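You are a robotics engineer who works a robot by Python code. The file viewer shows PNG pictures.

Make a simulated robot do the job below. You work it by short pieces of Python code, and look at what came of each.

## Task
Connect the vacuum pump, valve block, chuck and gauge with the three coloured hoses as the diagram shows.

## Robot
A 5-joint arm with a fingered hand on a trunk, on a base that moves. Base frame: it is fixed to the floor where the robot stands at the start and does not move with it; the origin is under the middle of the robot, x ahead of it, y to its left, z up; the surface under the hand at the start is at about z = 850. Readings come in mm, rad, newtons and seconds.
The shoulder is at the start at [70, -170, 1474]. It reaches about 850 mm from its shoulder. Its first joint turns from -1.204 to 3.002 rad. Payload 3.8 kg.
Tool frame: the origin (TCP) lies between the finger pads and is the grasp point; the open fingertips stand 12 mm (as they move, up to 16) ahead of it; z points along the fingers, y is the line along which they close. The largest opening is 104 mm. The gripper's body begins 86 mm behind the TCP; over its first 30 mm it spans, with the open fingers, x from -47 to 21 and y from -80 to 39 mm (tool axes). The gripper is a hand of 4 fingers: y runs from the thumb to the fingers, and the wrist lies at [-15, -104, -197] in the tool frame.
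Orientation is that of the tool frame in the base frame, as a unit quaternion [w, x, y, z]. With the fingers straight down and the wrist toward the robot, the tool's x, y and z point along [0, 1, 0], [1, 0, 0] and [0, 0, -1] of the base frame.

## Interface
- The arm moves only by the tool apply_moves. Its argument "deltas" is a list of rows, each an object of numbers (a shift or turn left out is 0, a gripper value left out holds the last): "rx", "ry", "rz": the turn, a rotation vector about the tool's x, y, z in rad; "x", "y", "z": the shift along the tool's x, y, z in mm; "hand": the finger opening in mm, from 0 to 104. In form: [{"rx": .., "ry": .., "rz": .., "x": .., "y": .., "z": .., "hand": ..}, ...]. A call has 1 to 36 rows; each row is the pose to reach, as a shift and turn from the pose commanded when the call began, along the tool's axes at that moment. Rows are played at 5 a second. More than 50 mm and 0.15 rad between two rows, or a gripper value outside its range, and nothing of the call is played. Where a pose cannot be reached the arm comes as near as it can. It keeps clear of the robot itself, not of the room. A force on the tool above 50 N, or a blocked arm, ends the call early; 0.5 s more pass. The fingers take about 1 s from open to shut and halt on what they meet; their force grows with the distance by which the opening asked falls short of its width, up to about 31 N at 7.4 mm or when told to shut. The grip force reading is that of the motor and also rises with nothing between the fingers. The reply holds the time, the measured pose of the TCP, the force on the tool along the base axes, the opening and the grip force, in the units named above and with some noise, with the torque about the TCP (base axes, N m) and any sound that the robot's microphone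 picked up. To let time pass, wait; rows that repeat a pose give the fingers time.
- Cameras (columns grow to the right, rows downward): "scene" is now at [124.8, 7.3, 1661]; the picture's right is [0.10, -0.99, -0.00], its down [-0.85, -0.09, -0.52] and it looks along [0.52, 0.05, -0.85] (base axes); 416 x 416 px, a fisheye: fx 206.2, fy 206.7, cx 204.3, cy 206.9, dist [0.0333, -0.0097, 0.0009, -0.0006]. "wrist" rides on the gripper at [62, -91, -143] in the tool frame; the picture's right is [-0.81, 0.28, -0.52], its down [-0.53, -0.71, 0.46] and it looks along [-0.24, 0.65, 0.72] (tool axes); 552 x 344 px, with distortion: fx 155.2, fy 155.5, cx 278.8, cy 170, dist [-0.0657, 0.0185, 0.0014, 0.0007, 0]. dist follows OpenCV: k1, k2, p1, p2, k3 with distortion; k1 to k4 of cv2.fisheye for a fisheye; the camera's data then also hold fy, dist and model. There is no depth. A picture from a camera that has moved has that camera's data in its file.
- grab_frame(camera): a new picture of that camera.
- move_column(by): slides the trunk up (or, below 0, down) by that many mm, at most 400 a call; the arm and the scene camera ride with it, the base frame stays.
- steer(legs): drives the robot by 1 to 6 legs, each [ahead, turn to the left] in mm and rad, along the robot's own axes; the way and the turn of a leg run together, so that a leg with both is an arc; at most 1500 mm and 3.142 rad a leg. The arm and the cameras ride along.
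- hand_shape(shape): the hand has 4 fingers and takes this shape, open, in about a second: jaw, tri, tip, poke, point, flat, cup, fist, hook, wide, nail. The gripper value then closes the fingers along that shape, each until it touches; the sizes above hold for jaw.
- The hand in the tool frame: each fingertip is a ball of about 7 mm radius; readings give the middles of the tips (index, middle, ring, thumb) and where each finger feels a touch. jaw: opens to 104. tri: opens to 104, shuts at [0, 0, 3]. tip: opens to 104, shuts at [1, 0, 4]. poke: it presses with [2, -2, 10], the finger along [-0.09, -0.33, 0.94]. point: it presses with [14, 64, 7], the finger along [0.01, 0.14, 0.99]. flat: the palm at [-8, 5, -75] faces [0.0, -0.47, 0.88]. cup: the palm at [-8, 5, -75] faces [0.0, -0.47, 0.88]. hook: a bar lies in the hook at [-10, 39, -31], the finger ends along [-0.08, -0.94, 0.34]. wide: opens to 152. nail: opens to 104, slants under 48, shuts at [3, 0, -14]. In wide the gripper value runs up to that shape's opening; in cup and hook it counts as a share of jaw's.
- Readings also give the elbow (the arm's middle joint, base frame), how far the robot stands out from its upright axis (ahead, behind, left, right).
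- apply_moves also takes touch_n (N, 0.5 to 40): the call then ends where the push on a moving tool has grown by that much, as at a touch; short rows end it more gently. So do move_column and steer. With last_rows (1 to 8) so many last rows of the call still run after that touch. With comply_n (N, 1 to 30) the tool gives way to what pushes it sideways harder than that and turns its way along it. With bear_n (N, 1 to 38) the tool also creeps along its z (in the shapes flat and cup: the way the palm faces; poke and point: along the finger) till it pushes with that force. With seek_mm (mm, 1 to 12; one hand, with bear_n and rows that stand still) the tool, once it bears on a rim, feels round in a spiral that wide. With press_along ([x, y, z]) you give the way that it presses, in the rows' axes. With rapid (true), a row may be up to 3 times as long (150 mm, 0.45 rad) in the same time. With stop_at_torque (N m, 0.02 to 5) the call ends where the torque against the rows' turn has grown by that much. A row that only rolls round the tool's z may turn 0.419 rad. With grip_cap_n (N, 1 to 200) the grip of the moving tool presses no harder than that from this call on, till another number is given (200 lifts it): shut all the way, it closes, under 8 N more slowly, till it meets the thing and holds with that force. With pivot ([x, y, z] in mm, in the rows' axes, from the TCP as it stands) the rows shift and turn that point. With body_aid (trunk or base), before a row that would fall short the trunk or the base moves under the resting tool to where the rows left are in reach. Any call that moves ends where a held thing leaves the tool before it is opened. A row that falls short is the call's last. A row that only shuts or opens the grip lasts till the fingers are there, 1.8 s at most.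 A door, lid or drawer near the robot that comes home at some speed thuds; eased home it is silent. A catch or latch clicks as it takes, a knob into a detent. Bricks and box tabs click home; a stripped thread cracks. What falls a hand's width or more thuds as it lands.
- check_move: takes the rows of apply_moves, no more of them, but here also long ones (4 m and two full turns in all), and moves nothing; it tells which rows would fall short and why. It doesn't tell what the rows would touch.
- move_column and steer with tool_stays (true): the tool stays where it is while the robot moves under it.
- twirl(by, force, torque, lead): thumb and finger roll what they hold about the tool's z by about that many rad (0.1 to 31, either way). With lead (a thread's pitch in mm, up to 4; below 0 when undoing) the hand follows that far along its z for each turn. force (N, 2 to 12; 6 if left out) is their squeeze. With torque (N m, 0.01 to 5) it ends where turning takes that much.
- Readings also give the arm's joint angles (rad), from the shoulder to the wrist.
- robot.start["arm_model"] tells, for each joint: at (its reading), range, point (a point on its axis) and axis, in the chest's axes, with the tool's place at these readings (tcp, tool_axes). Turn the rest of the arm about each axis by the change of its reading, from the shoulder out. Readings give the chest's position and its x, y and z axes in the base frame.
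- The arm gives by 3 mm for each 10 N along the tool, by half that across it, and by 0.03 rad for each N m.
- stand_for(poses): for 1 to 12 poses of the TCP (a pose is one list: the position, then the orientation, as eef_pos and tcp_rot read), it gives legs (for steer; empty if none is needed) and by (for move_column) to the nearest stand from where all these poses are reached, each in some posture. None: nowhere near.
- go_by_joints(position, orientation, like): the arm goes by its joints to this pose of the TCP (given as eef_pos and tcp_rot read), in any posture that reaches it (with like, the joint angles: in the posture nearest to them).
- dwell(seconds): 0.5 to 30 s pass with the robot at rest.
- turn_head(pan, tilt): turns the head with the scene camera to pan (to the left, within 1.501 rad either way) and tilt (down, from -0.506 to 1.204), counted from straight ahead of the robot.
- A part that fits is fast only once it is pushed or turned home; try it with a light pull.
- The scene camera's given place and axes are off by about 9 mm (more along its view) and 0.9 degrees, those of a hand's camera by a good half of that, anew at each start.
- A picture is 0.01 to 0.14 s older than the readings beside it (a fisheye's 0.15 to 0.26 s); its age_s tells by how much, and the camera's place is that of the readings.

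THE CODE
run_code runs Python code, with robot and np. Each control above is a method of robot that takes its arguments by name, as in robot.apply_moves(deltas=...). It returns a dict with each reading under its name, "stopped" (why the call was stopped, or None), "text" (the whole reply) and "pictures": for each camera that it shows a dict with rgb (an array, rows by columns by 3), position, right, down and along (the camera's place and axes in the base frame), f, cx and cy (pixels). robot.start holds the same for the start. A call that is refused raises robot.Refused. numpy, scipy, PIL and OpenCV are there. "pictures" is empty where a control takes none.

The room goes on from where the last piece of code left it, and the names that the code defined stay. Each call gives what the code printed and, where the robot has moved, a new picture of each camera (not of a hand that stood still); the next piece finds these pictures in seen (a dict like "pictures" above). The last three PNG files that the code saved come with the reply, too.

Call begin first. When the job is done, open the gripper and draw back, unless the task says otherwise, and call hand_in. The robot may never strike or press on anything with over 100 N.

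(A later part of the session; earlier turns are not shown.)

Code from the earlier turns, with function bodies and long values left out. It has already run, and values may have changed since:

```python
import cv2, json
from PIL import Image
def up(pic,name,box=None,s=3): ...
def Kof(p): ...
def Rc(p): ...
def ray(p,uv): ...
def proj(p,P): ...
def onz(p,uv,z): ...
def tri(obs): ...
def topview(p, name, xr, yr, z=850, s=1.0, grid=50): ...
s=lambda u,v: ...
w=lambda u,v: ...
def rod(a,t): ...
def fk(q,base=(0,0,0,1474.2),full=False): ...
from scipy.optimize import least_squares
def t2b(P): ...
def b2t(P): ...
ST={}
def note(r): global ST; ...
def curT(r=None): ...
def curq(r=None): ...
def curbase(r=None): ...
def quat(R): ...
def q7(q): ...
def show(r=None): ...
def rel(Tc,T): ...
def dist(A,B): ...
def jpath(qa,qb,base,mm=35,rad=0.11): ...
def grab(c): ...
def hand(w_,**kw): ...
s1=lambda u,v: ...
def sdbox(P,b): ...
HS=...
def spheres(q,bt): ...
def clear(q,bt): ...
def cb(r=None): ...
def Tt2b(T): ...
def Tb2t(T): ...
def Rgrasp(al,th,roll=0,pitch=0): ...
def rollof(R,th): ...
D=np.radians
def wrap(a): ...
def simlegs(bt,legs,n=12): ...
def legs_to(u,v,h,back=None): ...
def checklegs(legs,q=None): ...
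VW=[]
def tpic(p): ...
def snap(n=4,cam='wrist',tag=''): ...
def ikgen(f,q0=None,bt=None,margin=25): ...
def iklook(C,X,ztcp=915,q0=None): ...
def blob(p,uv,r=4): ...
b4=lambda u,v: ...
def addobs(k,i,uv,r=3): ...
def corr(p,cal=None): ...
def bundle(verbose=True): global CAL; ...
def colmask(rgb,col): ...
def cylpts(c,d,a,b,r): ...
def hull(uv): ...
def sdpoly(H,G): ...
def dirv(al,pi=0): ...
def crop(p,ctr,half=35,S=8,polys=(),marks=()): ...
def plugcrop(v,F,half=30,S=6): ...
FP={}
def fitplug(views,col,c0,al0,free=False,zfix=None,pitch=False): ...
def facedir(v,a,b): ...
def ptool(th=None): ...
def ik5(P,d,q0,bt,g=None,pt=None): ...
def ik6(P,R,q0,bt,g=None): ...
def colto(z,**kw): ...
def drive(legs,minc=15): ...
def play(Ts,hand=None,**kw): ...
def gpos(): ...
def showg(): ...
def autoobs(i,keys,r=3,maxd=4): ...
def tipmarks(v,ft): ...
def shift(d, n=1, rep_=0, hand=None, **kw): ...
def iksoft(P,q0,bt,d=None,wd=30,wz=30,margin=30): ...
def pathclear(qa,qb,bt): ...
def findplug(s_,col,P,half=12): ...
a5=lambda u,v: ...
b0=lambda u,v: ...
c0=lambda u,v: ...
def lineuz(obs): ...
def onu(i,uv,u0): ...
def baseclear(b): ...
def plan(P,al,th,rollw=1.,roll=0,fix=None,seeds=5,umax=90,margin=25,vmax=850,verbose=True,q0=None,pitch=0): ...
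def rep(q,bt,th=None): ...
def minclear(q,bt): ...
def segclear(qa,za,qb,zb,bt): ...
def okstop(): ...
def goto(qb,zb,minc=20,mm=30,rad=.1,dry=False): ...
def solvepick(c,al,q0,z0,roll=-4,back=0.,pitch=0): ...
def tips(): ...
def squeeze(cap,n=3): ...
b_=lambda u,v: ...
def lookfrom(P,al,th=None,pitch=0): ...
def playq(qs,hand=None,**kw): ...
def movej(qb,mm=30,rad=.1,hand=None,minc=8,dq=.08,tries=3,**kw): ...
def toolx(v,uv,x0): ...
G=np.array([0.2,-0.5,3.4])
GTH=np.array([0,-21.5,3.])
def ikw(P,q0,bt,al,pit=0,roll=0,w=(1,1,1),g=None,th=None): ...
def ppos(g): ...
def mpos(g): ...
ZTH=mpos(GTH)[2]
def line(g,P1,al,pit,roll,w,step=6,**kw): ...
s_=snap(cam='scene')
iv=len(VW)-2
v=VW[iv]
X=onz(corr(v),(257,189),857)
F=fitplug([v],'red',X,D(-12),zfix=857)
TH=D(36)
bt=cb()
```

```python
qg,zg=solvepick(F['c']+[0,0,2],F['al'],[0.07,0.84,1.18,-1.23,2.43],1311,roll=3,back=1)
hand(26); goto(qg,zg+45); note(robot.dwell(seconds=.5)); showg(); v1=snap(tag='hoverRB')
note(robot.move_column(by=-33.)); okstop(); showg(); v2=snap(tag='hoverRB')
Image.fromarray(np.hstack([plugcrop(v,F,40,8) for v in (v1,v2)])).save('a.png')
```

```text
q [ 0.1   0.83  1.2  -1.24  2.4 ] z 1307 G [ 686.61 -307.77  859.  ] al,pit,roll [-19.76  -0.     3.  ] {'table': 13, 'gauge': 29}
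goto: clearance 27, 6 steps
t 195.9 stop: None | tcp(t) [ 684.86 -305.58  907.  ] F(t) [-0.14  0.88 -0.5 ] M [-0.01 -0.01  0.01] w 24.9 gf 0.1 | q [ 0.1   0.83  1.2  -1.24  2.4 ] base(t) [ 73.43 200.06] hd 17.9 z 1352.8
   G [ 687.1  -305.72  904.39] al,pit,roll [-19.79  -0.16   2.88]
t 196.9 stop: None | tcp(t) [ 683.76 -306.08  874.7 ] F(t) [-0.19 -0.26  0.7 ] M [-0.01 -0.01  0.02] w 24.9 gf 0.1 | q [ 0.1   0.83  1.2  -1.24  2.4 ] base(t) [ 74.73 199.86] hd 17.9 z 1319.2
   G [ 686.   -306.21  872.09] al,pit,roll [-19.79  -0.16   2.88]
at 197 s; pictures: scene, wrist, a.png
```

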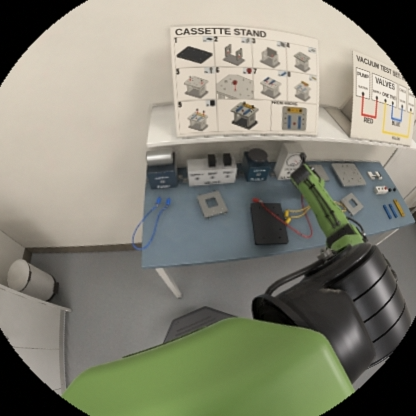

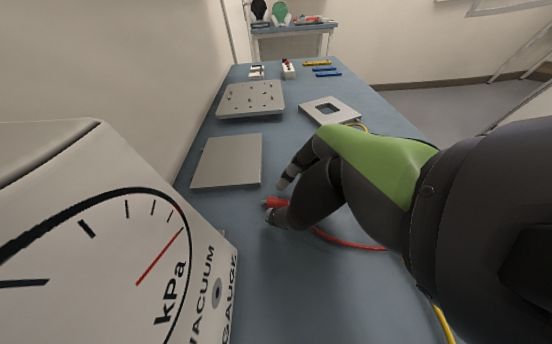

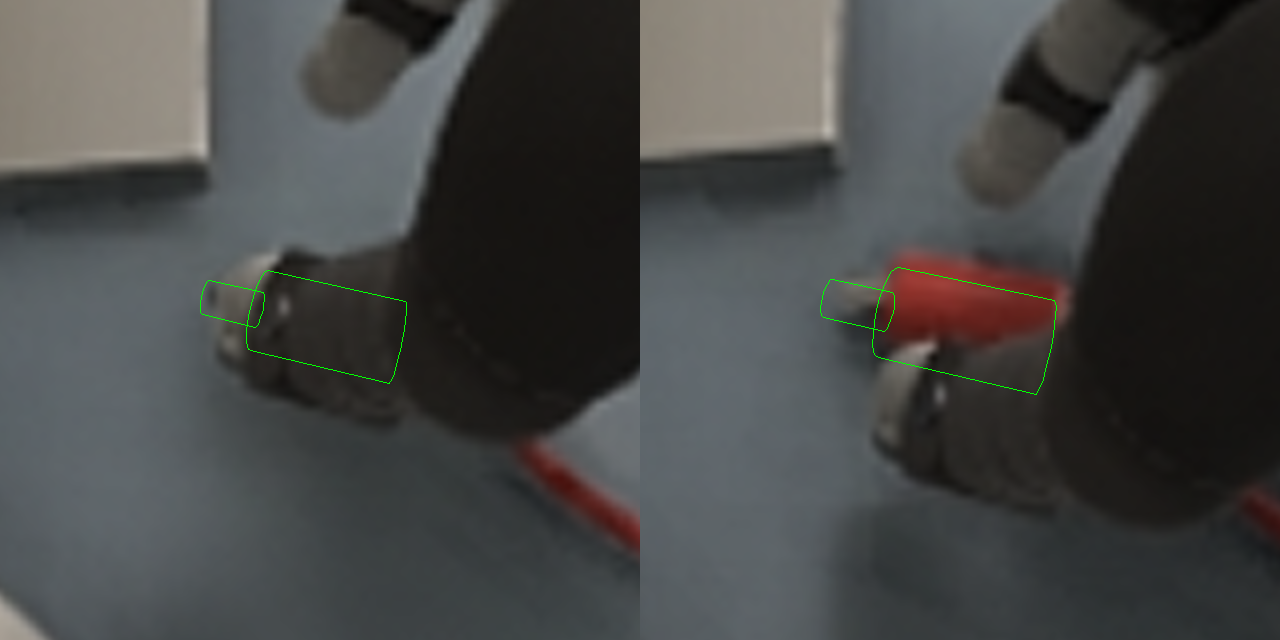

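```python
def knownmask(rgb,col):
    f=cv2.GaussianBlur(rgb.astype(np.float32),(0,0),.7); m=colmask(rgb,col)
    colored=cv2.dilate((m>.3).astype(np.uint8),np.ones((3,3)))>0
    tab=(f[...,2]-f[...,0])>3
    unk=(~colored)&(~tab)
    return ~(cv2.dilate(unk.astype(np.uint8),cv2.getStructuringElement(cv2.MORPH_ELLIPSE,(5,5)))>0)
def fitm(views,col,c0,al0,zfix=857,wal=.05):
    ps=[corr(v) for v in views]; x=np.r_[c0[:2],zfix if zfix else c0[2],al0*50]; xi=x.copy()
    for soft in [2,1,.6]:
        data=[]
        for p in ps:
            uv=proj(p,cylpts(x[:3],dirv(x[3]/50),-12.5,12.5,7)); H=hull(uv); lo=np.maximum(uv.min(0)-12,0).astype(int); hi=np.minimum(uv.max(0)+12,[550,342]).astype(int)
            yy,xx=np.mgrid[lo[1]:hi[1],lo[0]:hi[0]]; Gp=np.c_[xx.ravel(),yy.ravel()]; Gp=Gp[sdpoly(H,Gp)<2+2*soft]
            km=knownmask(p['rgb'],col); Gp=Gp[km[Gp[:,1],Gp[:,0]]]; m=colmask(p['rgb'],col)
            m=np.clip(m/max(np.percentile(m[Gp[:,1],Gp[:,0]],85),.3),0,1); data.append((Gp,m[Gp[:,1],Gp[:,0]]))
        xs=x.copy()
        def res(dx):
            x=xs+dx; r=[]
            for p,(Gp,m) in zip(ps,data):
                H=hull(proj(p,cylpts(x[:3],dirv(x[3]/50),-12.5,12.5,7))); r.append(1/(1+np.exp(sdpoly(H,Gp)/(soft*.5)))-m)
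            r.append([(x[2]-xi[2])*(30 if zfix else .05),(x[3]-xi[3])*wal]); r.append((x[:2]-xi[:2])*.05); return np.concatenate(r)
        o=least_squares(res,np.zeros(4),bounds=(-15,15),max_nfev=40); x=xs+o.x
    return dict(c=x[:3],al=float(x[3]/50),L=25.,r=7.,pitch=0.,rms=round(float(np.sqrt(np.mean(o.fun**2))),3))
F2=fitm([v2],'red',F['c'],F['al']); print(F2,np.degrees(F2['al']))
def nudge(d,al=None,**kw):
    a=rollof(fk(curq(),cb())[:3,:3],TH)
    return line(G,mpos(G)+np.array(d,float),a[0] if al is None else al,a[1],a[2],(3,3,.7),**kw)
tg=F2['c']-1*dirv(F2['al']); d=tg-gpos(); d[2]=0; print(d)
nudge(d,step=3); showg()
note(robot.move_column(by=-6.)); note(robot.move_column(by=-12.,touch_n=2.5)); showg(); print(ST.get('touch'))
v3=snap(tag='downRB'); F3=fitm([v3],'red',F2['c'],F2['al']); print(F3,np.degrees(F3['al']))
Image.fromarray(np.hstack([plugcrop(v2,F2,40,8),plugcrop(v3,F3,40,8)])).save('a.png')
```

```text
{'c': array([ 686.52, -310.63,  857.  ]), 'al': -0.31110542878797715, 'L': 25.0, 'r': 7.0, 'pitch': 0.0, 'rms': 0.126} -17.82502805315887
[-0.43 -4.11  0.  ]
t 197.7 stop: None | tcp(t) [ 683.3  -311.81  875.6 ] F(t) [-0.17  0.79  0.1 ] M [-0.    0.02 -0.02] w 24.9 gf 0.0 | q [ 0.09  0.83  1.2  -1.23  2.4 ] base(t) [ 74.92 199.48] hd 17.9 z 1319.3
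   G [ 685.57 -311.95  873.01] al,pit,roll [-19.63   0.46   2.71]
t 199.8 stop: the force on the tool changed by as much as was asked; the commanded pose is now the measured one | tcp(t) [ 683.92 -312.52  863.  ] F(t) [-0.16  0.16  1.2 ] M [0.03 0.   0.02] w 24.2 gf 0.0 | q [ 0.09  0.84  1.2  -1.24  2.4 ] base(t) [ 74.46 200.99] hd 17.9 z 1305.3
   G [ 686.18 -312.68  860.41] al,pit,roll [-19.7    0.57   2.5 ]
[[-5.0, 20.9, 10.7], None, None, None]
{'c': array([ 686.84, -309.63,  857.  ]), 'al': -0.26489562885565243, 'L': 25.0, 'r': 7.0, 'pitch': 0.0, 'rms': 0.151} -15.17740154489275
at 200 s; pictures: scene, wrist, a.png
```

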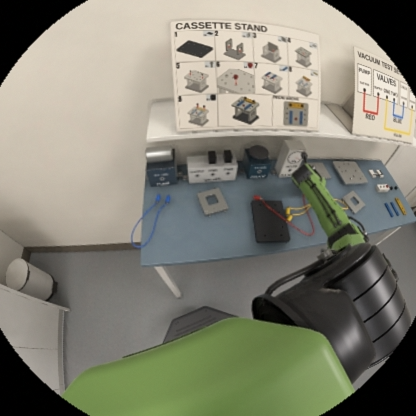

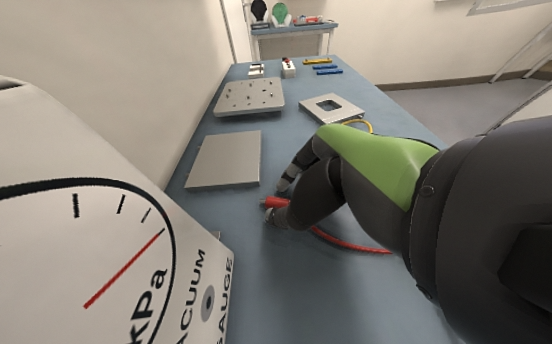

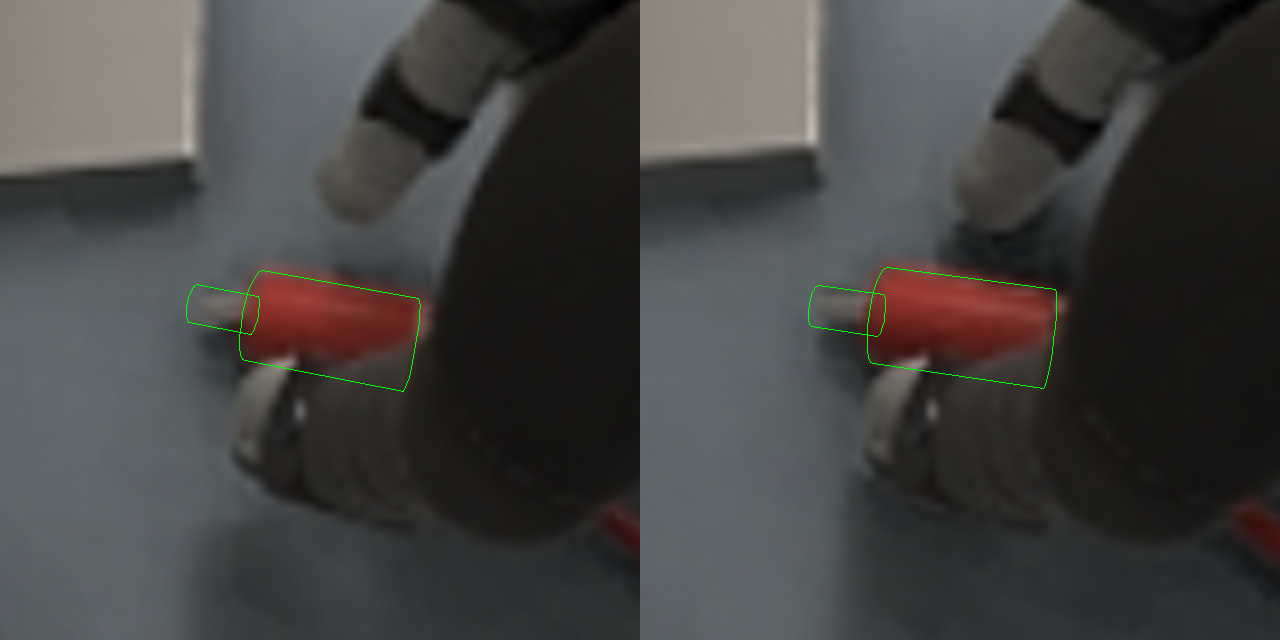

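```python
note(robot.move_column(by=-2.)); showg()
squeeze(7,5); showg(); v1=snap(n=2)
note(robot.move_column(by=9.)); showg(); tips(); okstop(); v2=snap(n=2)
A=[crop(corr(v),(280,200),25,7) for v in (v1,v2)]
P0=mpos(G)
for al in [-5,10,25,40]:
    line(G,P0+[-(al+20)*.3,-(al+20)*.25,0],al,0,0,(3,1.5,.5),step=1.2); showg(); tips()
    v=snap(n=2); A.append(crop(corr(v),(280,200),25,7))
    if ST['stopped']: break
A+=[A[0]*0]*(6-len(A)); Image.fromarray(np.vstack([np.hstack(A[:3]),np.hstack(A[3:])])).save('a.png')
```

```text
t 200.7 stop: None | tcp(t) [ 682.58 -312.1   862.1 ] F(t) [-0.24 -1.08  3.3 ] M [-0.07  0.   -0.01] w 28.7 gf 0.1 | q [ 0.09  0.84  1.2  -1.23  2.4 ] base(t) [ 74.3  201.15] hd 17.9 z 1305.2
   G [ 684.85 -312.26  859.51] al,pit,roll [-19.77   0.57   2.64]
   w 10.2 gf 6.8 tips [[1.5, 12.0, 4.3], [-7.6, -3.5, -57.6], [0.4, -12.2, 2.8]] touch [[0.7, 7.7, 5.4], None, None, [0.3, -6.3, 3.8]]
t 202.9 stop: None | tcp(t) [ 683.82 -312.18  860.5 ] F(t) [0.6  0.23 3.  ] M [-0.02 -0.02  0.  ] w 10.2 gf 6.8 | q [ 0.09  0.84  1.2  -1.23  2.4 ] base(t) [ 73.07 200.91] hd 17.9 z 1304.5
   G [ 686.08 -312.33  857.91] al,pit,roll [-19.73   0.46   2.75]
t 203.8 stop: None | tcp(t) [ 686.02 -311.2   869.8 ] F(t) [0.08 0.92 0.4 ] M [-0.02 -0.   -0.04] w 9.6 gf 2.8 | q [ 0.09  0.84  1.2  -1.24  2.4 ] base(t) [ 73.98 199.47] hd 17.9 z 1312.2
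   G [ 688.28 -311.36  867.21] al,pit,roll [-19.8    0.46   2.53]
   w 9.6 gf 2.8 tips [[1.5, 11.9, 3.8], [-8.2, -2.4, -57.0], [0.3, -12.0, 3.4]] touch [[-0.1, 8.1, 4.9], None, None, [-0.8, -6.2, 4.1]]
t 205.5 stop: None | tcp(t) [ 679.44 -315.72  869.3 ] F(t) [ 0.7  -0.12 -0.8 ] M [ 0.02 -0.01  0.01] w 9.5 gf 3.2 | q [-0.07  0.91  1.28 -1.04  2.33] base(t) [ 73.82 199.31] hd 17.9 z 1312.2
   G [ 681.65 -315.54  866.66] al,pit,roll [-5.22  0.45 -2.51]
   w 9.5 gf 3.2 tips [[0.9, 11.5, 4.2], [-8.6, -3.3, -54.2], [0.0, -12.1, 3.0]] touch [[0.3, 7.3, 5.7], None, None, [-1.0, -6.4, 3.8]]
t 207.1 stop: None | tcp(t) [ 675.6  -319.22  870.2 ] F(t) [-0.37 -0.51 -0.7 ] M [0.03 0.02 0.01] w 9.5 gf 3.2 | q [-0.23  0.99  1.29 -0.78  2.29] base(t) [ 73.98 199.47] hd 17.9 z 1312.2
   G [ 677.7  -318.65  867.53] al,pit,roll [ 9.97  0.19 -6.44]
   w 9.5 gf 3.2 tips [[0.9, 11.5, 4.2], [-8.6, -3.3, -54.2], [0.0, -12.1, 3.0]] touch [[0.0, 7.0, 5.2], None, None, [-1.2, -5.9, 4.1]]
t 208.7 stop: None | tcp(t) [ 670.   -325.63  870.  ] F(t) [-0.26  0.82  0.2 ] M [-0.02 -0.    0.02] w 9.5 gf 3.5 | q [-0.35  1.07  1.22 -0.42  2.27] base(t) [ 73.82 199.31] hd 17.9 z 1312.2
   G [ 671.92 -324.56  867.35] al,pit,roll [25.09  0.7  -7.41]
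   w 9.5 gf 3.5 tips [[0.9, 11.5, 4.2], [-8.6, -3.3, -54.2], [0.0, -12.1, 3.0]] touch [[-0.1, 6.2, 6.1], None, None, [-1.0, -6.2, 3.8]]
t 210.3 stop: None | tcp(t) [ 666.14 -329.55  870.3 ] F(t) [0.47 0.17 0.6 ] M [-0.01  0.01 -0.01] w 9.5 gf 3.1 | q [-0.36  1.09  1.07 -0.07  2.13] base(t) [ 73.98 199.47] hd 17.9 z 1312.2
   G [ 667.77 -328.11  867.64] al,pit,roll [39.82  0.4  -9.55]
   w 9.5 gf 3.1 tips [[0.9, 11.5, 4.2], [-8.6, -3.3, -54.2], [0.0, -12.1, 3.0]] touch [[0.3, 7.2, 5.5], None, None, [-1.2, -6.1, 4.3]]
at 210 s; pictures: scene, wrist, a.png
```

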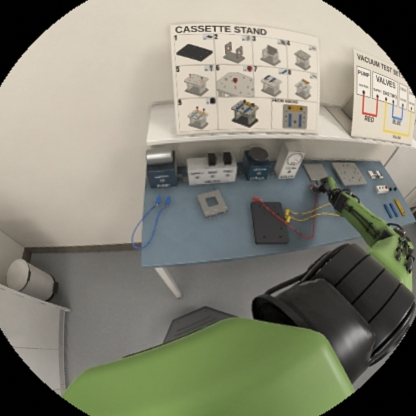

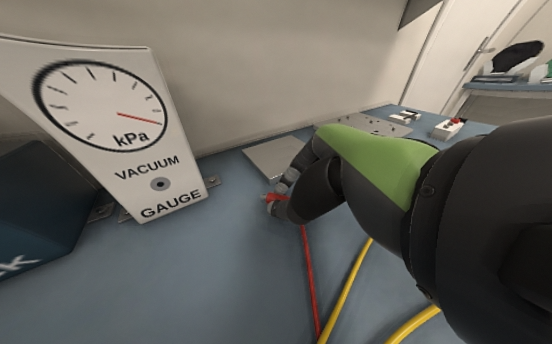

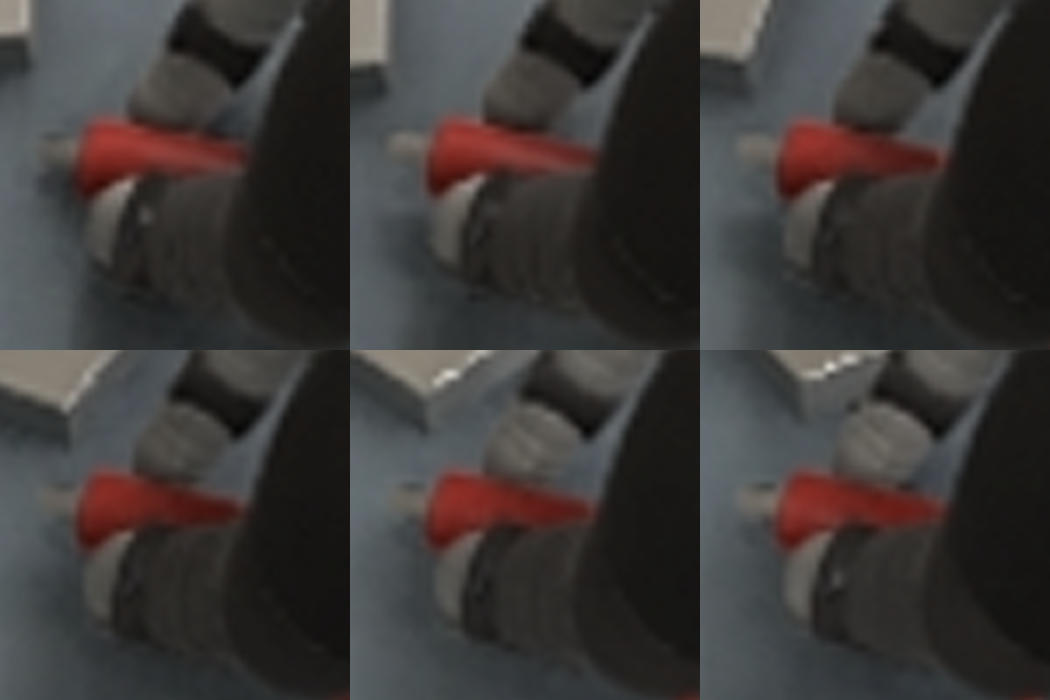

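```python
def carry(P,al,pit=0,roll=0,w=(1,1.5,.5),step=10,**kw):
    r=line(G,P,al,pit,roll,w,step=step,**kw); showg(); tips()
    if r is None: raise RuntimeError('short')
    okstop()
def scenetop(name='a.png',ur=(350,780),vr=(-700,100),s=1.7):
    s_=snap(cam='scene',n=3); VW.pop(); return topview(s_,name,ur,vr,850,s,50)
note(robot.move_column(by=10.)); okstop()
carry((648,-400,878),15); A=[scenetop(None,(380,740),(-680,0),1.6)]
carry((620,-470,879),0); A.append(scenetop(None,(380,740),(-680,0),1.6))
Image.fromarray(np.vstack(A)).save('a.png')
```

```text
STOPPED stopped in row 8: the held thing left the tool; the commanded pose is now the measured one
t 213.7 stop: stopped in row 8: the held thing left the tool; the commanded pose is now the measured one | tcp(t) [ 647.59 -397.94  879.6 ] F(t) [-0.85 -0.36 -0.1 ] M [ 0.01 -0.    0.  ] w 0.0 gf 5.0 | q [-0.37  1.1   1.07 -0.4   2.38] base(t) [ 74.64 201.57] hd 17.9 z 1320.0
   G [ 649.65 -397.2   876.95] al,pit,roll [16.19  0.66 -7.82]
   w 0.0 gf 5.0 tips [[0.8, 7.3, 4.1], [-9.5, -3.4, -46.7], [0.2, -6.9, 3.1]] touch None
Traceback (most recent call last):
  File "code59", line 9, in <module>
    carry((648,-400,878),15); A=[scenetop(None,(380,740),(-680,0),1.6)]
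    ~~~~~^^^^^^^^^^^^^^^^^^^
  File "code59", line 5, in carry
    okstop()
    ~~~~~~^^
  File "code37", line 7, in okstop
    if ST['stopped']: raise RuntimeError('stopped: '+ST['stopped'])
                      ^^^^^^^^^^^^^^^^^^^^^^^^^^^^^^^^^^^^^^^^^^^^^
RuntimeError: stopped: stopped in row 8: the held thing left the tool; the commanded pose is now the measured one
at 214 s; pictures: scene, wrist
```

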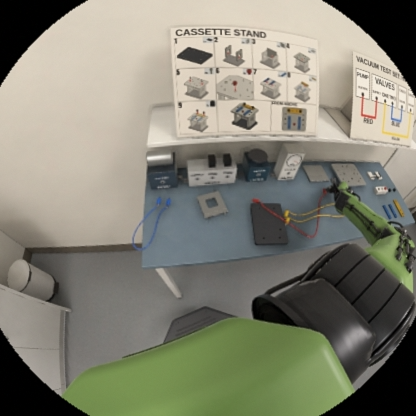

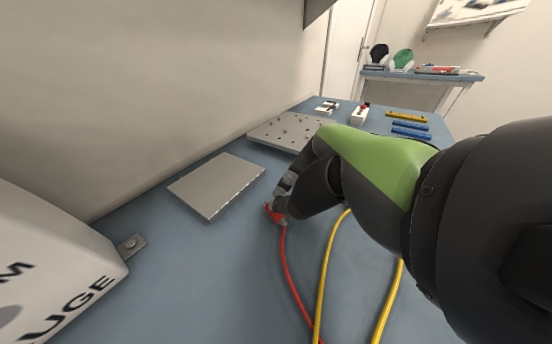

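```python
note(robot.move_column(by=35.)); okstop(); hand(30)
note(robot.hand_shape(shape='nail')); hand(26); print(ST['fingertips'])
G=np.array([2.2,-0.7,-15.]); note(robot.dwell(seconds=.5)); v=snap(tag='nailRB')
m=cv2.GaussianBlur(colmask(v['rgb'],'red'),(0,0),3); iy,ix=np.unravel_index(m[120:300,200:340].argmax(),(180,140)); X=onz(corr(v),(ix+200,iy+120),857); print(X)
F=fitm([v],'red',X,D(-15),wal=.01); print(F,np.degrees(F['al']))
Image.fromarray(plugcrop(v,F,50,8)).save('a.png')
```

```text
[[1.7, 19.3, -14.2], [-9.1, -4.0, -47.0], [-24.8, -7.2, -54.9], [2.0, -21.0, -15.0]]
[ 601.62 -340.14  857.  ]
{'c': array([ 602.79, -341.55,  857.  ]), 'al': -0.6707438800806148, 'L': 25.0, 'r': 7.0, 'pitch': 0.0, 'rms': 0.477} -38.430793462848236
at 219 s; pictures: scene, wrist, a.png
```

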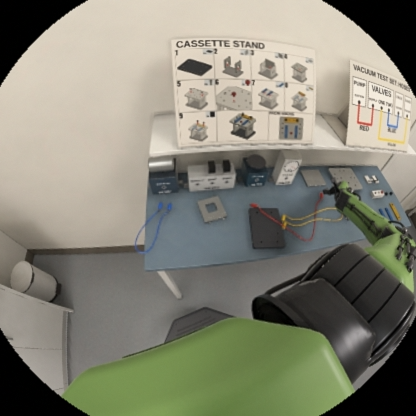

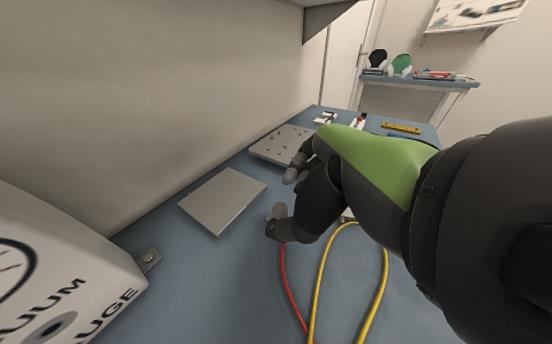

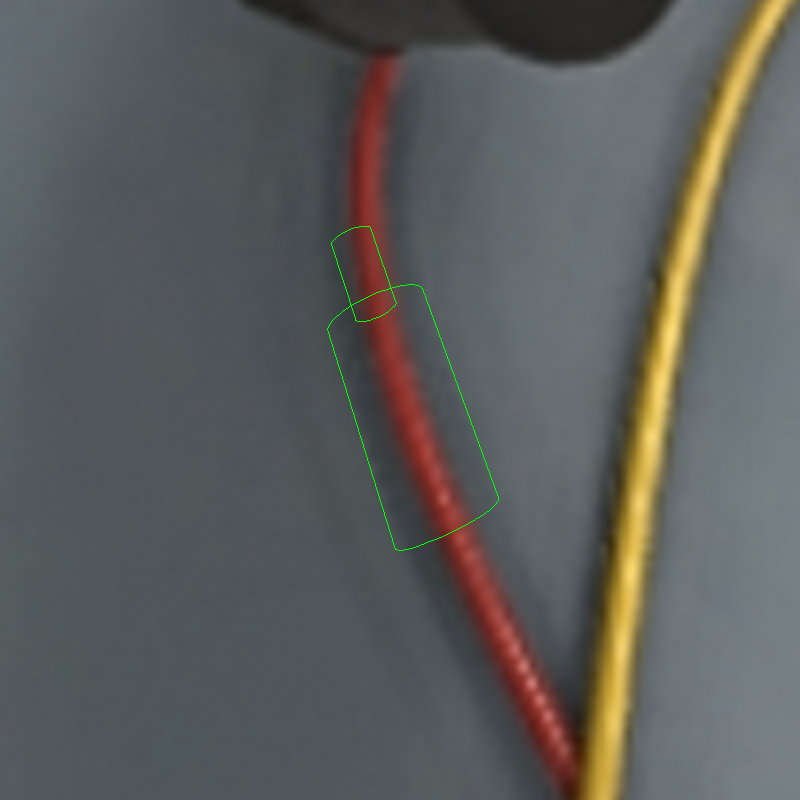

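```python
def findw(v,col,near,rad=60):
    # plug blob in a table-plane view (removes the thin hose by opening)
    p_=corr(v); ur=(near[0]-rad,near[0]+rad); vr=(near[1]-rad,near[1]+rad); im=topview(p_,None,ur,vr,near[2],2,0)
    m=(colmask(im,col)>.5).astype(np.uint8); m=cv2.morphologyEx(m,cv2.MORPH_OPEN,cv2.getStructuringElement(cv2.MORPH_ELLIPSE,(21,21)))
    n,lab,st,cen=cv2.connectedComponentsWithStats(m); out=[]
    for i in range(1,n):
        yy,xx=np.nonzero(lab==i); P=np.c_[ur[1]-(yy+.5)/2,vr[1]-(xx+.5)/2]; c=P.mean(0); ev,V=np.linalg.eigh(np.cov(P.T))
        out.append((np.r_[c,near[2]],np.degrees(np.arctan2(V[1,1],V[0,1]))%180,len(P)/4))
    out.sort(key=lambda a:np.linalg.norm(a[0][:2]-near[:2])); return out
line(G,mpos(G)+[-45,0,-15],0,0,0,(1,1,.5)); note(robot.dwell(seconds=.5)); showg(); v=snap(tag='nailRB')
o=findw(v,'red',np.array([650,-390,857.])); print(o)
F=fitm([v],'red',o[0][0],D(-15),wal=.01); print(F,np.degrees(F['al']))
Image.fromarray(plugcrop(v,F,50,8)).save('a.png')
```

```text
t 221.8 stop: None | tcp(t) [ 600.95 -400.77  900.9 ] F(t) [0.18 0.57 0.4 ] M [-0.    0.03 -0.05] w 26.4 gf 0.0 | q [-0.5   1.11  1.25 -0.72  2.67] base(t) [ 74.19 202.13] hd 17.9 z 1353.3
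   G [ 593.62 -398.85  914.05] al,pit,roll [ 0.38  1.22 -5.45]
[(array([ 652.06, -394.76,  857.  ]), np.float64(154.6740931835574), 374.25)]
{'c': array([ 649.2 , -393.39,  857.  ]), 'al': -0.4007379652109651, 'L': 25.0, 'r': 7.0, 'pitch': 0.0, 'rms': 0.086} -22.960594097248713
at 222 s; pictures: scene, wrist, a.png
```

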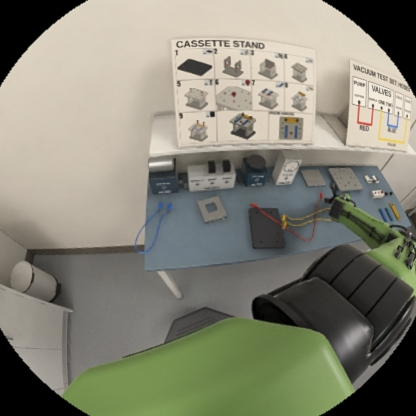

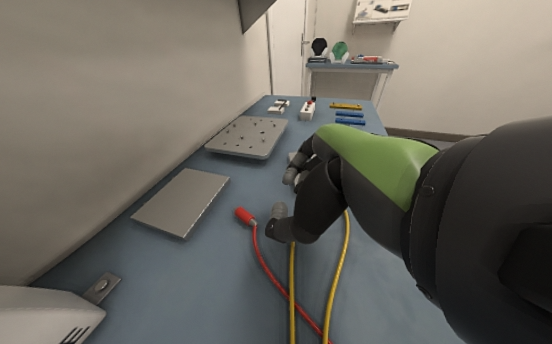

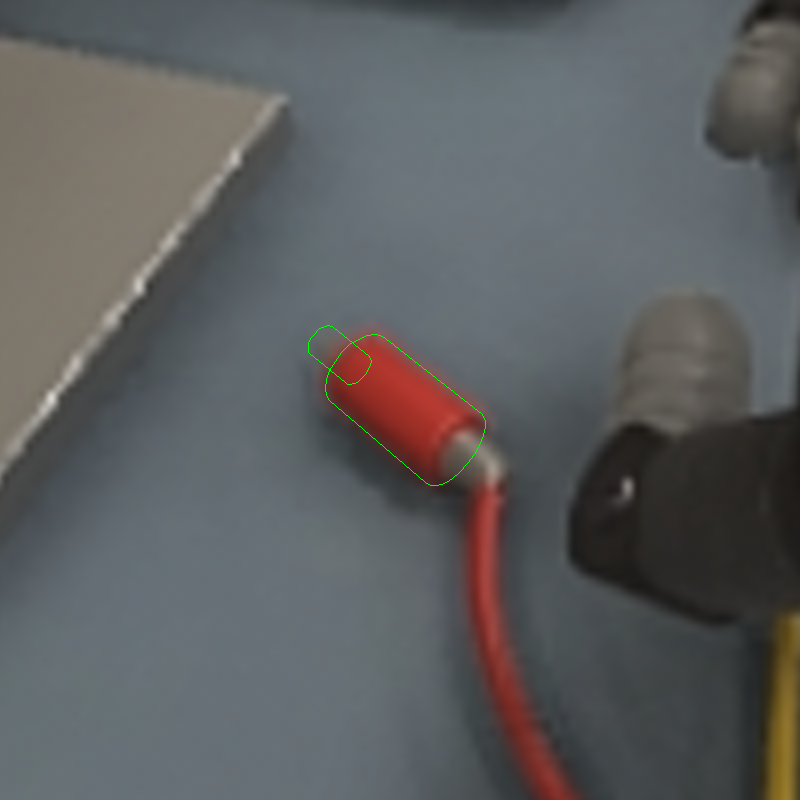

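```python
TH=D(28); HS[8]=[0,-45,-60,22]; HS[9]=[0,-35,-30,13]
bt=cb(); o=plan(F['c']+[0,0,2],F['al'],TH,roll=D(5),fix={0:bt[0],1:bt[1],2:bt[2]},seeds=2,q0=curq())
qg,zg=solvepick(F['c']+[0,0,2],F['al'],o[0][1],o[0][2][3],roll=5,back=1)
goto(qg,zg+40); note(robot.move_column(by=-25.)); okstop(); showg(); v2=snap(tag='hoverRB')
note(robot.move_column(by=-20.,touch_n=2.5)); showg(); tips(); v3=snap()
Image.fromarray(np.hstack([plugcrop(v,F,45,7) for v in (v2,v3)])).save('a.png')
```

```text
c4.7 q [ 0.42  0.8   0.42 -0.8   2.14] base 74 202 18 z1361 al,pit,roll [-22.99   0.05   3.91] {'table': 3, 'gauge': 54}
  q [ 0.46  0.79  0.32 -0.73  2.12] z 1367 G [ 648.28 -393.    859.  ] al,pit,roll [-22.96  -0.     5.  ] {'table': 2, 'gauge': 57}
goto: clearance 42, 2 steps
t 226.9 stop: None | tcp(t) [ 654.66 -396.82  861.4 ] F(t) [-0.75 -0.39  0.3 ] M [-0.    0.02  0.01] w 26.4 gf 0.2 | q [ 0.47  0.79  0.33 -0.74  2.11] base(t) [ 73.58 200.54] hd 17.9 z 1383.2
   G [ 649.78 -395.36  875.7 ] al,pit,roll [-22.75  -0.15   4.94]
t 228.8 stop: the force on the tool changed by as much as was asked; the commanded pose is now the measured one | tcp(t) [ 653.85 -395.73  846.3 ] F(t) [0.34 0.73 1.7 ] M [-0.03 -0.    0.03] w 26.2 gf 0.0 | q [ 0.46  0.79  0.34 -0.75  2.12] base(t) [ 74.23 201.59] hd 17.9 z 1367.6
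   G [ 648.96 -394.22  860.59] al,pit,roll [-22.89  -0.04   4.87]
   w 26.2 gf 0.0 tips [[1.7, 19.3, -14.2], [-8.0, -4.1, -47.0], [2.0, -21.0, -15.0]] touch [[-2.4, 22.5, -8.7], None, None, None]
at 229 s; pictures: scene, wrist, a.png
```

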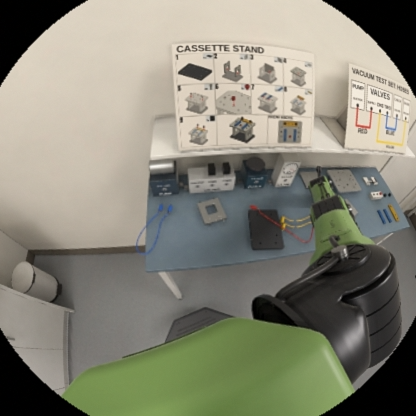

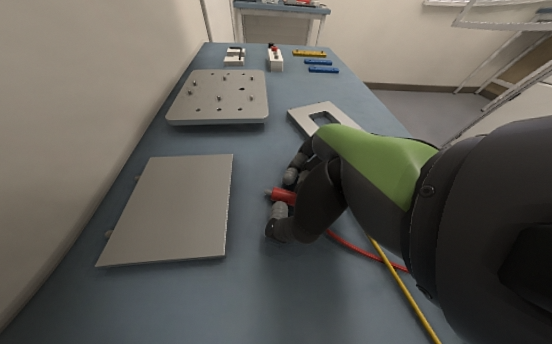

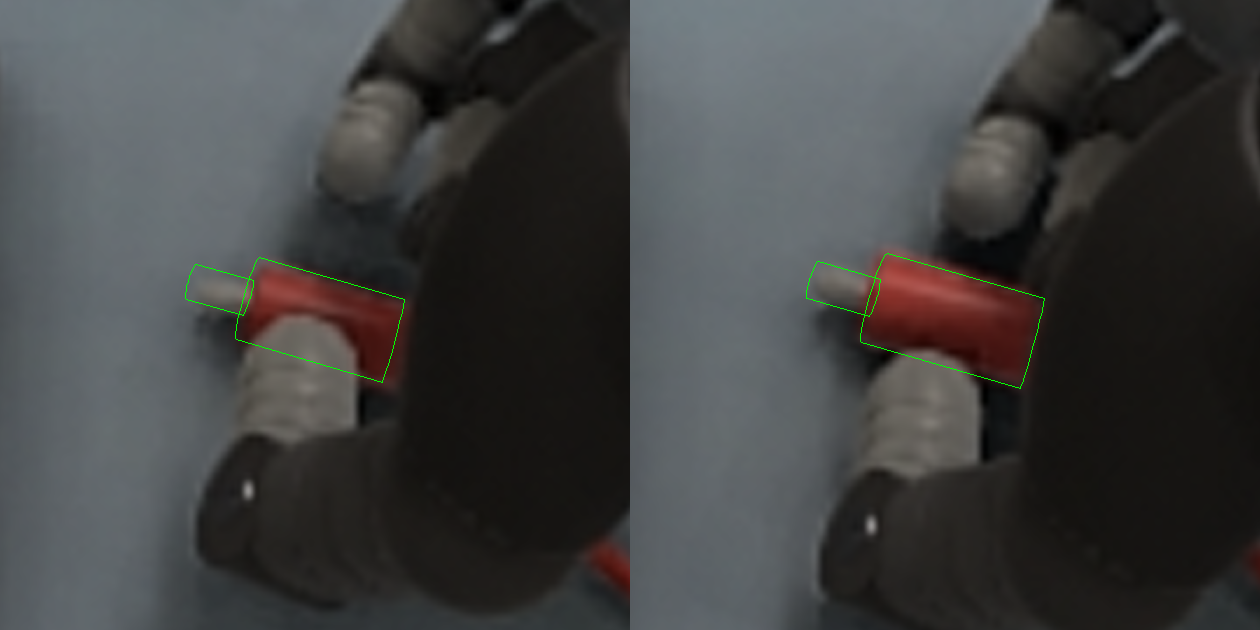

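```python
note(robot.move_column(by=5.))
F=fitm([v3],'red',F['c'],F['al']); print(F)
qg,zg=solvepick(F['c']+[0,0,2],F['al'],curq(),cb()[3],roll=0.5,back=1)
goto(qg,zg+22,minc=0,mm=10,rad=.04); showg()
note(robot.move_column(by=-14.)); note(robot.move_column(by=-14.,touch_n=2.5)); showg(); tips()
NT=[float(-np.sin(TH)),0.,float(np.cos(TH))]
note(robot.apply_moves(deltas=[{'hand':0.}]*4,grip_cap_n=5,bear_n=3,press_along=NT)); showg(); tips(); print(ST['text'].split('\n')[-1])
v1=snap(n=2); note(robot.move_column(by=10.)); showg(); tips(); A=[crop(corr(v),(295,195),25,7) for v in (v1,snap(n=2))]
for k in range(4):
    if ST['stopped']: break
    note(robot.dwell(seconds=5)); tips(); A.append(crop(corr(snap(n=2)),(295,195),25,7))
A+=[A[0]*0]*(6-len(A)); Image.fromarray(np.vstack([np.hstack(A[:3]),np.hstack(A[3:])])).save('a.png')
```

```text
{'c': array([ 649.27, -394.35,  857.  ]), 'al': -0.393548033642259, 'L': 25.0, 'r': 7.0, 'pitch': 0.0, 'rms': 0.17}
  q [ 0.3   0.82  0.63 -0.94  2.18] z 1342 G [ 648.35 -393.97  859.  ] al,pit,roll [-22.55  -0.     0.5 ] {'table': 5, 'gauge': 48}
goto: clearance 9, 2 steps
t 231.8 stop: None | tcp(t) [ 651.94 -396.8   863.9 ] F(t) [-0.63 -0.01 -0.1 ] M [-0.   -0.01  0.  ] w 26.9 gf 0.1 | q [ 0.3   0.82  0.63 -0.94  2.19] base(t) [ 73.48 201.2 ] hd 17.9 z 1362.4
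   G [ 647.38 -394.32  878.16] al,pit,roll [-22.74   0.24   0.7 ]
t 233.9 stop: the force on the tool changed by as much as was asked; the commanded pose is now the measured one | tcp(t) [ 652.82 -396.98  844.7 ] F(t) [-0.38 -0.2   2.3 ] M [-0.04  0.04  0.  ] w 26.5 gf 0.0 | q [ 0.3   0.82  0.63 -0.94  2.19] base(t) [ 74.34 200.3 ] hd 17.9 z 1343.3
   G [ 648.3  -394.51  858.97] al,pit,roll [-22.74   0.12   0.7 ]
   w 26.5 gf 0.0 tips [[1.4, 19.3, -14.1], [-8.0, -4.1, -47.0], [2.0, -21.0, -15.0]] touch [[-3.8, 23.1, -8.3], None, None, None]
t 236.3 stop: None | tcp(t) [ 652.21 -395.94  844.  ] F(t) [-0.02  1.26  2.8 ] M [-0.04  0.02  0.  ] w 8.7 gf 5.1 | q [ 0.3   0.82  0.63 -0.94  2.19] base(t) [ 73.46 202.15] hd 17.9 z 1343.0
   G [ 647.64 -393.5   858.26] al,pit,roll [-22.49   0.23   0.76]
   w 8.7 gf 5.1 tips [[3.2, 10.9, -14.5], [-8.7, -2.7, -57.5], [3.3, -14.1, -14.5]] touch [[2.4, 7.9, -12.7], None, None, [2.0, -7.8, -13.8]]
head pan, tilt: [-0.45, 1.002]
t 237.2 stop: None | tcp(t) [ 652.5  -396.67  851.4 ] F(t) [-0.48  0.15  0.2 ] M [ 0.01 -0.01 -0.01] w 9.1 gf 2.7 | q [ 0.3   0.82  0.63 -0.94  2.19] base(t) [ 73.86 200.76] hd 17.9 z 1351.5
   G [ 648.01 -394.18  865.68] al,pit,roll [-22.66   0.02   0.55]
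   w 9.1 gf 2.7 tips [[3.2, 10.9, -14.5], [-7.2, -2.5, -54.9], [1.7, -13.6, -15.3]] touch [[3.7, 6.2, -13.0], None, None, [1.1, -7.7, -13.5]]
   w 9.5 gf 2.4 tips [[3.2, 10.9, -14.5], [-7.9, -3.1, -54.0], [1.7, -13.6, -15.3]] touch [[3.3, 6.4, -13.4], None, None, [0.4, -8.3, -13.9]]
   w 9.5 gf 3.0 tips [[3.2, 10.9, -14.5], [-7.9, -3.1, -54.0], [1.7, -13.6, -15.3]] touch [[2.8, 5.8, -13.0], None, None, [0.9, -8.4, -13.8]]
   w 9.5 gf 2.9 tips [[3.2, 10.9, -14.5], [-7.9, -3.1, -54.0], [1.7, -13.6, -15.3]] touch [[2.9, 5.9, -13.4], None, None, [0.5, -7.7, -14.7]]
   w 9.5 gf 3.2 tips [[3.2, 10.9, -14.5], [-7.9, -3.1, -54.0], [1.7, -13.6, -15.3]] touch [[2.6, 6.0, -13.2], None, None, [0.2, -7.9, -13.7]]
at 257 s; pictures: scene, wrist, a.png
```

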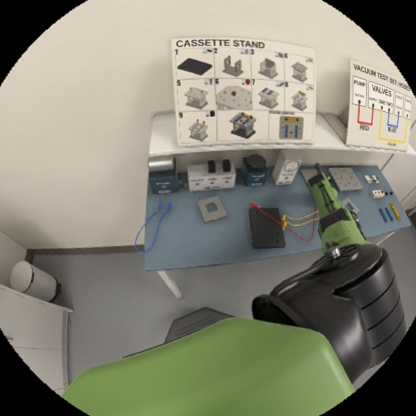

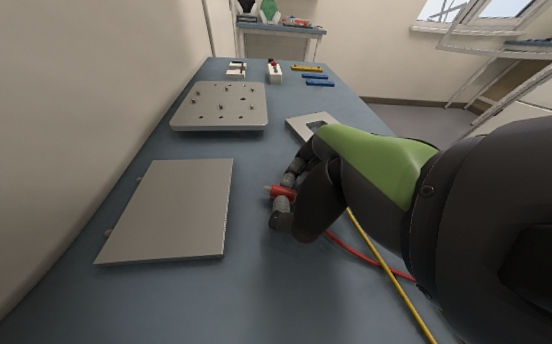

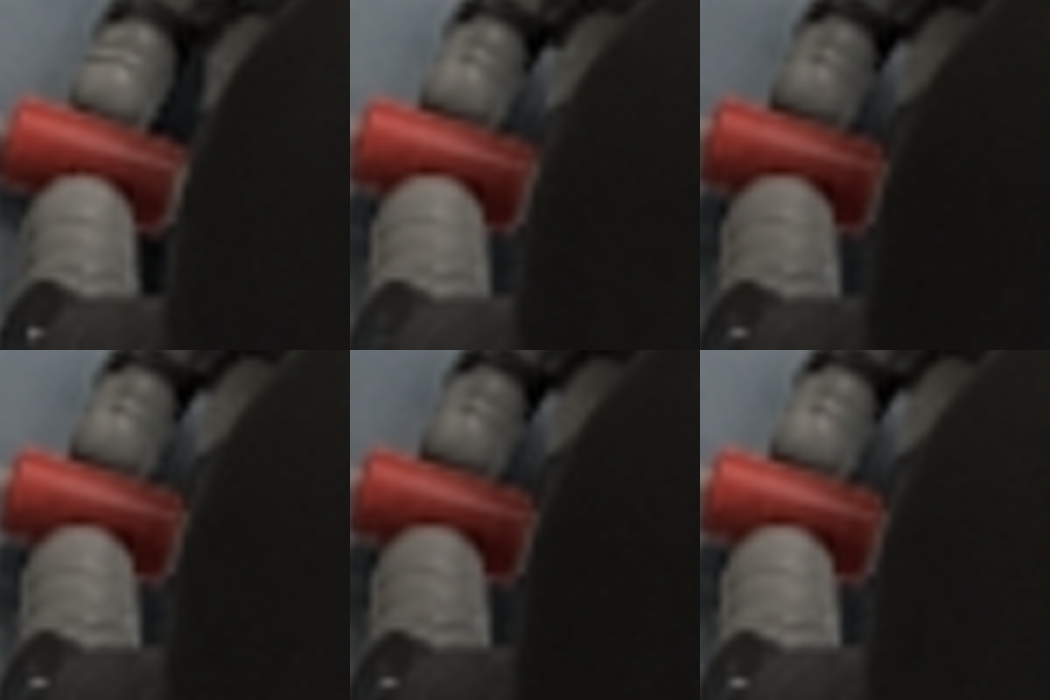

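```python
def ih(v=None):
    v=v or snap(n=2); return crop(corr(v),(288,192),28,6)
A=[ih()]; squeeze(8,4); A.append(ih()); note(robot.move_column(by=12.)); okstop(); tips(); A.append(ih())
bt=cb(); q=curq(); print(bt)
for P,al in [((625,-460,878),0),((580,-505,878),0),((520,-515,878),5),((465,-470,878),15),((455,-380,880),40),((460,-250,895),70)]:
    q=ikw(P,q,bt,al,0,0,w=(.5,1.5,.7)); rep(q,bt)
Image.fromarray(np.hstack(A)).save('a.png'); _=scenetop('b.png',(380,740),(-680,0),1.9)
```

```text
w 9.0 gf 3.2 tips [[3.7, 9.9, -14.0], [-7.9, -3.1, -54.0], [2.5, -13.7, -13.9]] touch [[3.6, 4.8, -12.8], None, None, [1.2, -8.2, -14.0]]
   w 9.0 gf 3.6 tips [[3.7, 9.9, -14.0], [-8.2, -3.2, -55.5], [2.5, -13.7, -13.9]] touch [[4.3, 4.7, -13.0], None, None, [1.6, -7.9, -13.5]]
[  75.43  199.74    0.31 1363.  ]
  q [ 0.27  0.89  0.38 -0.46  1.95] z 1363 G [ 625. -460.  878.] al,pit,roll [-5.04  0.3  -6.66] {'table': 21}
  q [ 0.14  0.92  0.32 -0.32  2.36] z 1363 G [ 578.17 -502.33  880.29] al,pit,roll [-17.38  13.35   0.05] {'table': 17}
  q [-0.27  0.99  0.55 -0.17  2.28] z 1363 G [ 520. -515.  878.] al,pit,roll [ 5.32  1.29 -9.55] {'table': 19}
  q [-0.81  1.14  0.92 -0.06  2.7 ] z 1363 G [ 465. -470.  878.] al,pit,roll [13.99 -0.59  2.78] {'table': 23}
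  q [-0.87  1.16  0.9   0.49  2.28] z 1363 G [ 455. -380.  880.] al,pit,roll [52.42  0.64 10.42] {'table': 19}
  q [-0.98  1.29  1.19  0.64  1.88] z 1363 G [ 460.   -250.    894.99] al,pit,roll [89.95  2.67  8.06] {'table': 34}
at 260 s; pictures: scene, wrist, a.png, b.png
```

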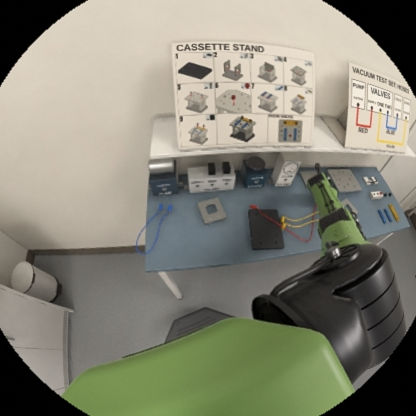

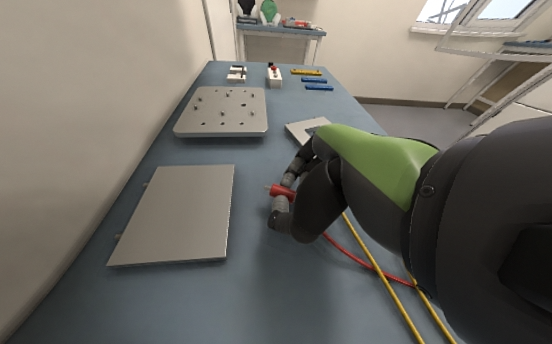

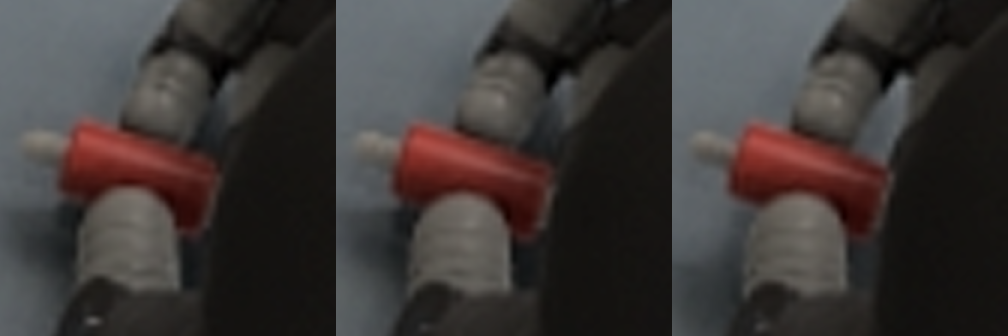

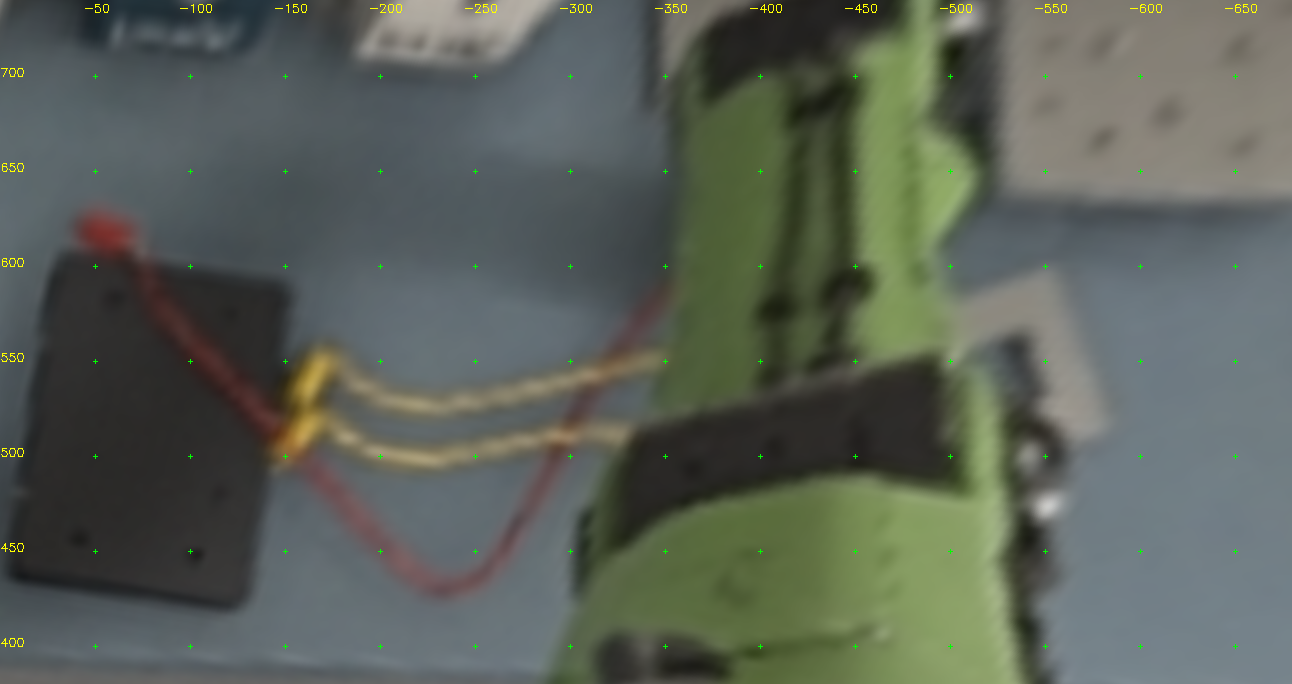

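```python
def retrunk(z,al=None,stepz=20,w=(1,1.5,.5)):
    P=mpos(G); a=rollof(fk(curq(),cb())[:3,:3],TH); al=a[0] if al is None else al
    while abs(z-cb()[3])>3:
        dz=float(np.clip(z-cb()[3],-stepz,stepz))
        if dz<0:
            assert line(G,P+[0,0,-dz],al,0,0,w,step=7); okstop(); note(robot.move_column(by=dz)); okstop()
        else:
            note(robot.move_column(by=dz)); okstop(); assert line(G,P,al,0,0,w,step=7); okstop()
retrunk(1315,al=-5); showg(); tips()
A=[];B=[]
for P,al in [((622,-460,878),0),((580,-510,878),0)]:
    carry(P,al,w=(.5,1.5,.7)); v=snap(n=2); A.append(ih(v)); B.append(topview(corr(v),None,(400,720),(-620,-250),856,2,50))
Image.fromarray(np.hstack(A)).save('a.png'); Image.fromarray(np.hstack(B)).save('b.png')
```

```text
t 265.2 stop: None | tcp(t) [ 653.73 -396.11  864.3 ] F(t) [ 0.24  0.76 -0.5 ] M [-0.01  0.01 -0.02] w 9.1 gf 3.7 | q [-0.01  0.94  1.02 -0.95  2.15] base(t) [ 74.76 199.64] hd 17.9 z 1315.4
   G [ 648.82 -392.51  878.2 ] al,pit,roll [-5.69  0.58 -9.68]
   w 9.1 gf 3.7 tips [[3.9, 11.2, -14.0], [-8.2, -3.2, -55.5], [1.8, -14.4, -15.3]] touch [[3.9, 5.8, -12.2], None, None, [2.2, -7.7, -14.2]]
t 267.3 stop: None | tcp(t) [ 628.14 -463.21  864.  ] F(t) [-0.13 -0.07 -0.5 ] M [-0.01  0.   -0.02] w 9.1 gf 3.7 | q [-0.04  0.99  0.82 -0.72  2.16] base(t) [ 74.96 199.26] hd 17.9 z 1315.4
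   G [ 623.07 -459.09  877.7 ] al,pit,roll [ -4.12   1.05 -12.39]
   w 9.1 gf 3.7 tips [[3.9, 11.2, -14.0], [-8.2, -3.2, -55.5], [3.0, -13.5, -15.4]] touch [[3.2, 5.8, -12.3], None, None, [1.7, -7.7, -14.4]]
t 269.3 stop: None | tcp(t) [ 585.13 -512.83  864.3 ] F(t) [ 0.32  0.   -0.2 ] M [ 0.03 -0.01  0.01] w 9.0 gf 3.6 | q [-0.2   1.05  0.72 -0.47  2.25] base(t) [ 75.21 199.39] hd 17.9 z 1315.4
   G [ 579.57 -508.7   877.81] al,pit,roll [  0.77   1.67 -14.29]
   w 9.0 gf 3.6 tips [[3.9, 11.2, -14.0], [-8.2, -3.2, -55.5], [3.0, -13.5, -15.4]] touch [[4.3, 6.3, -12.5], None, None, [2.4, -7.8, -13.9]]
at 269 s; pictures: scene, wrist, a.png, b.png
```

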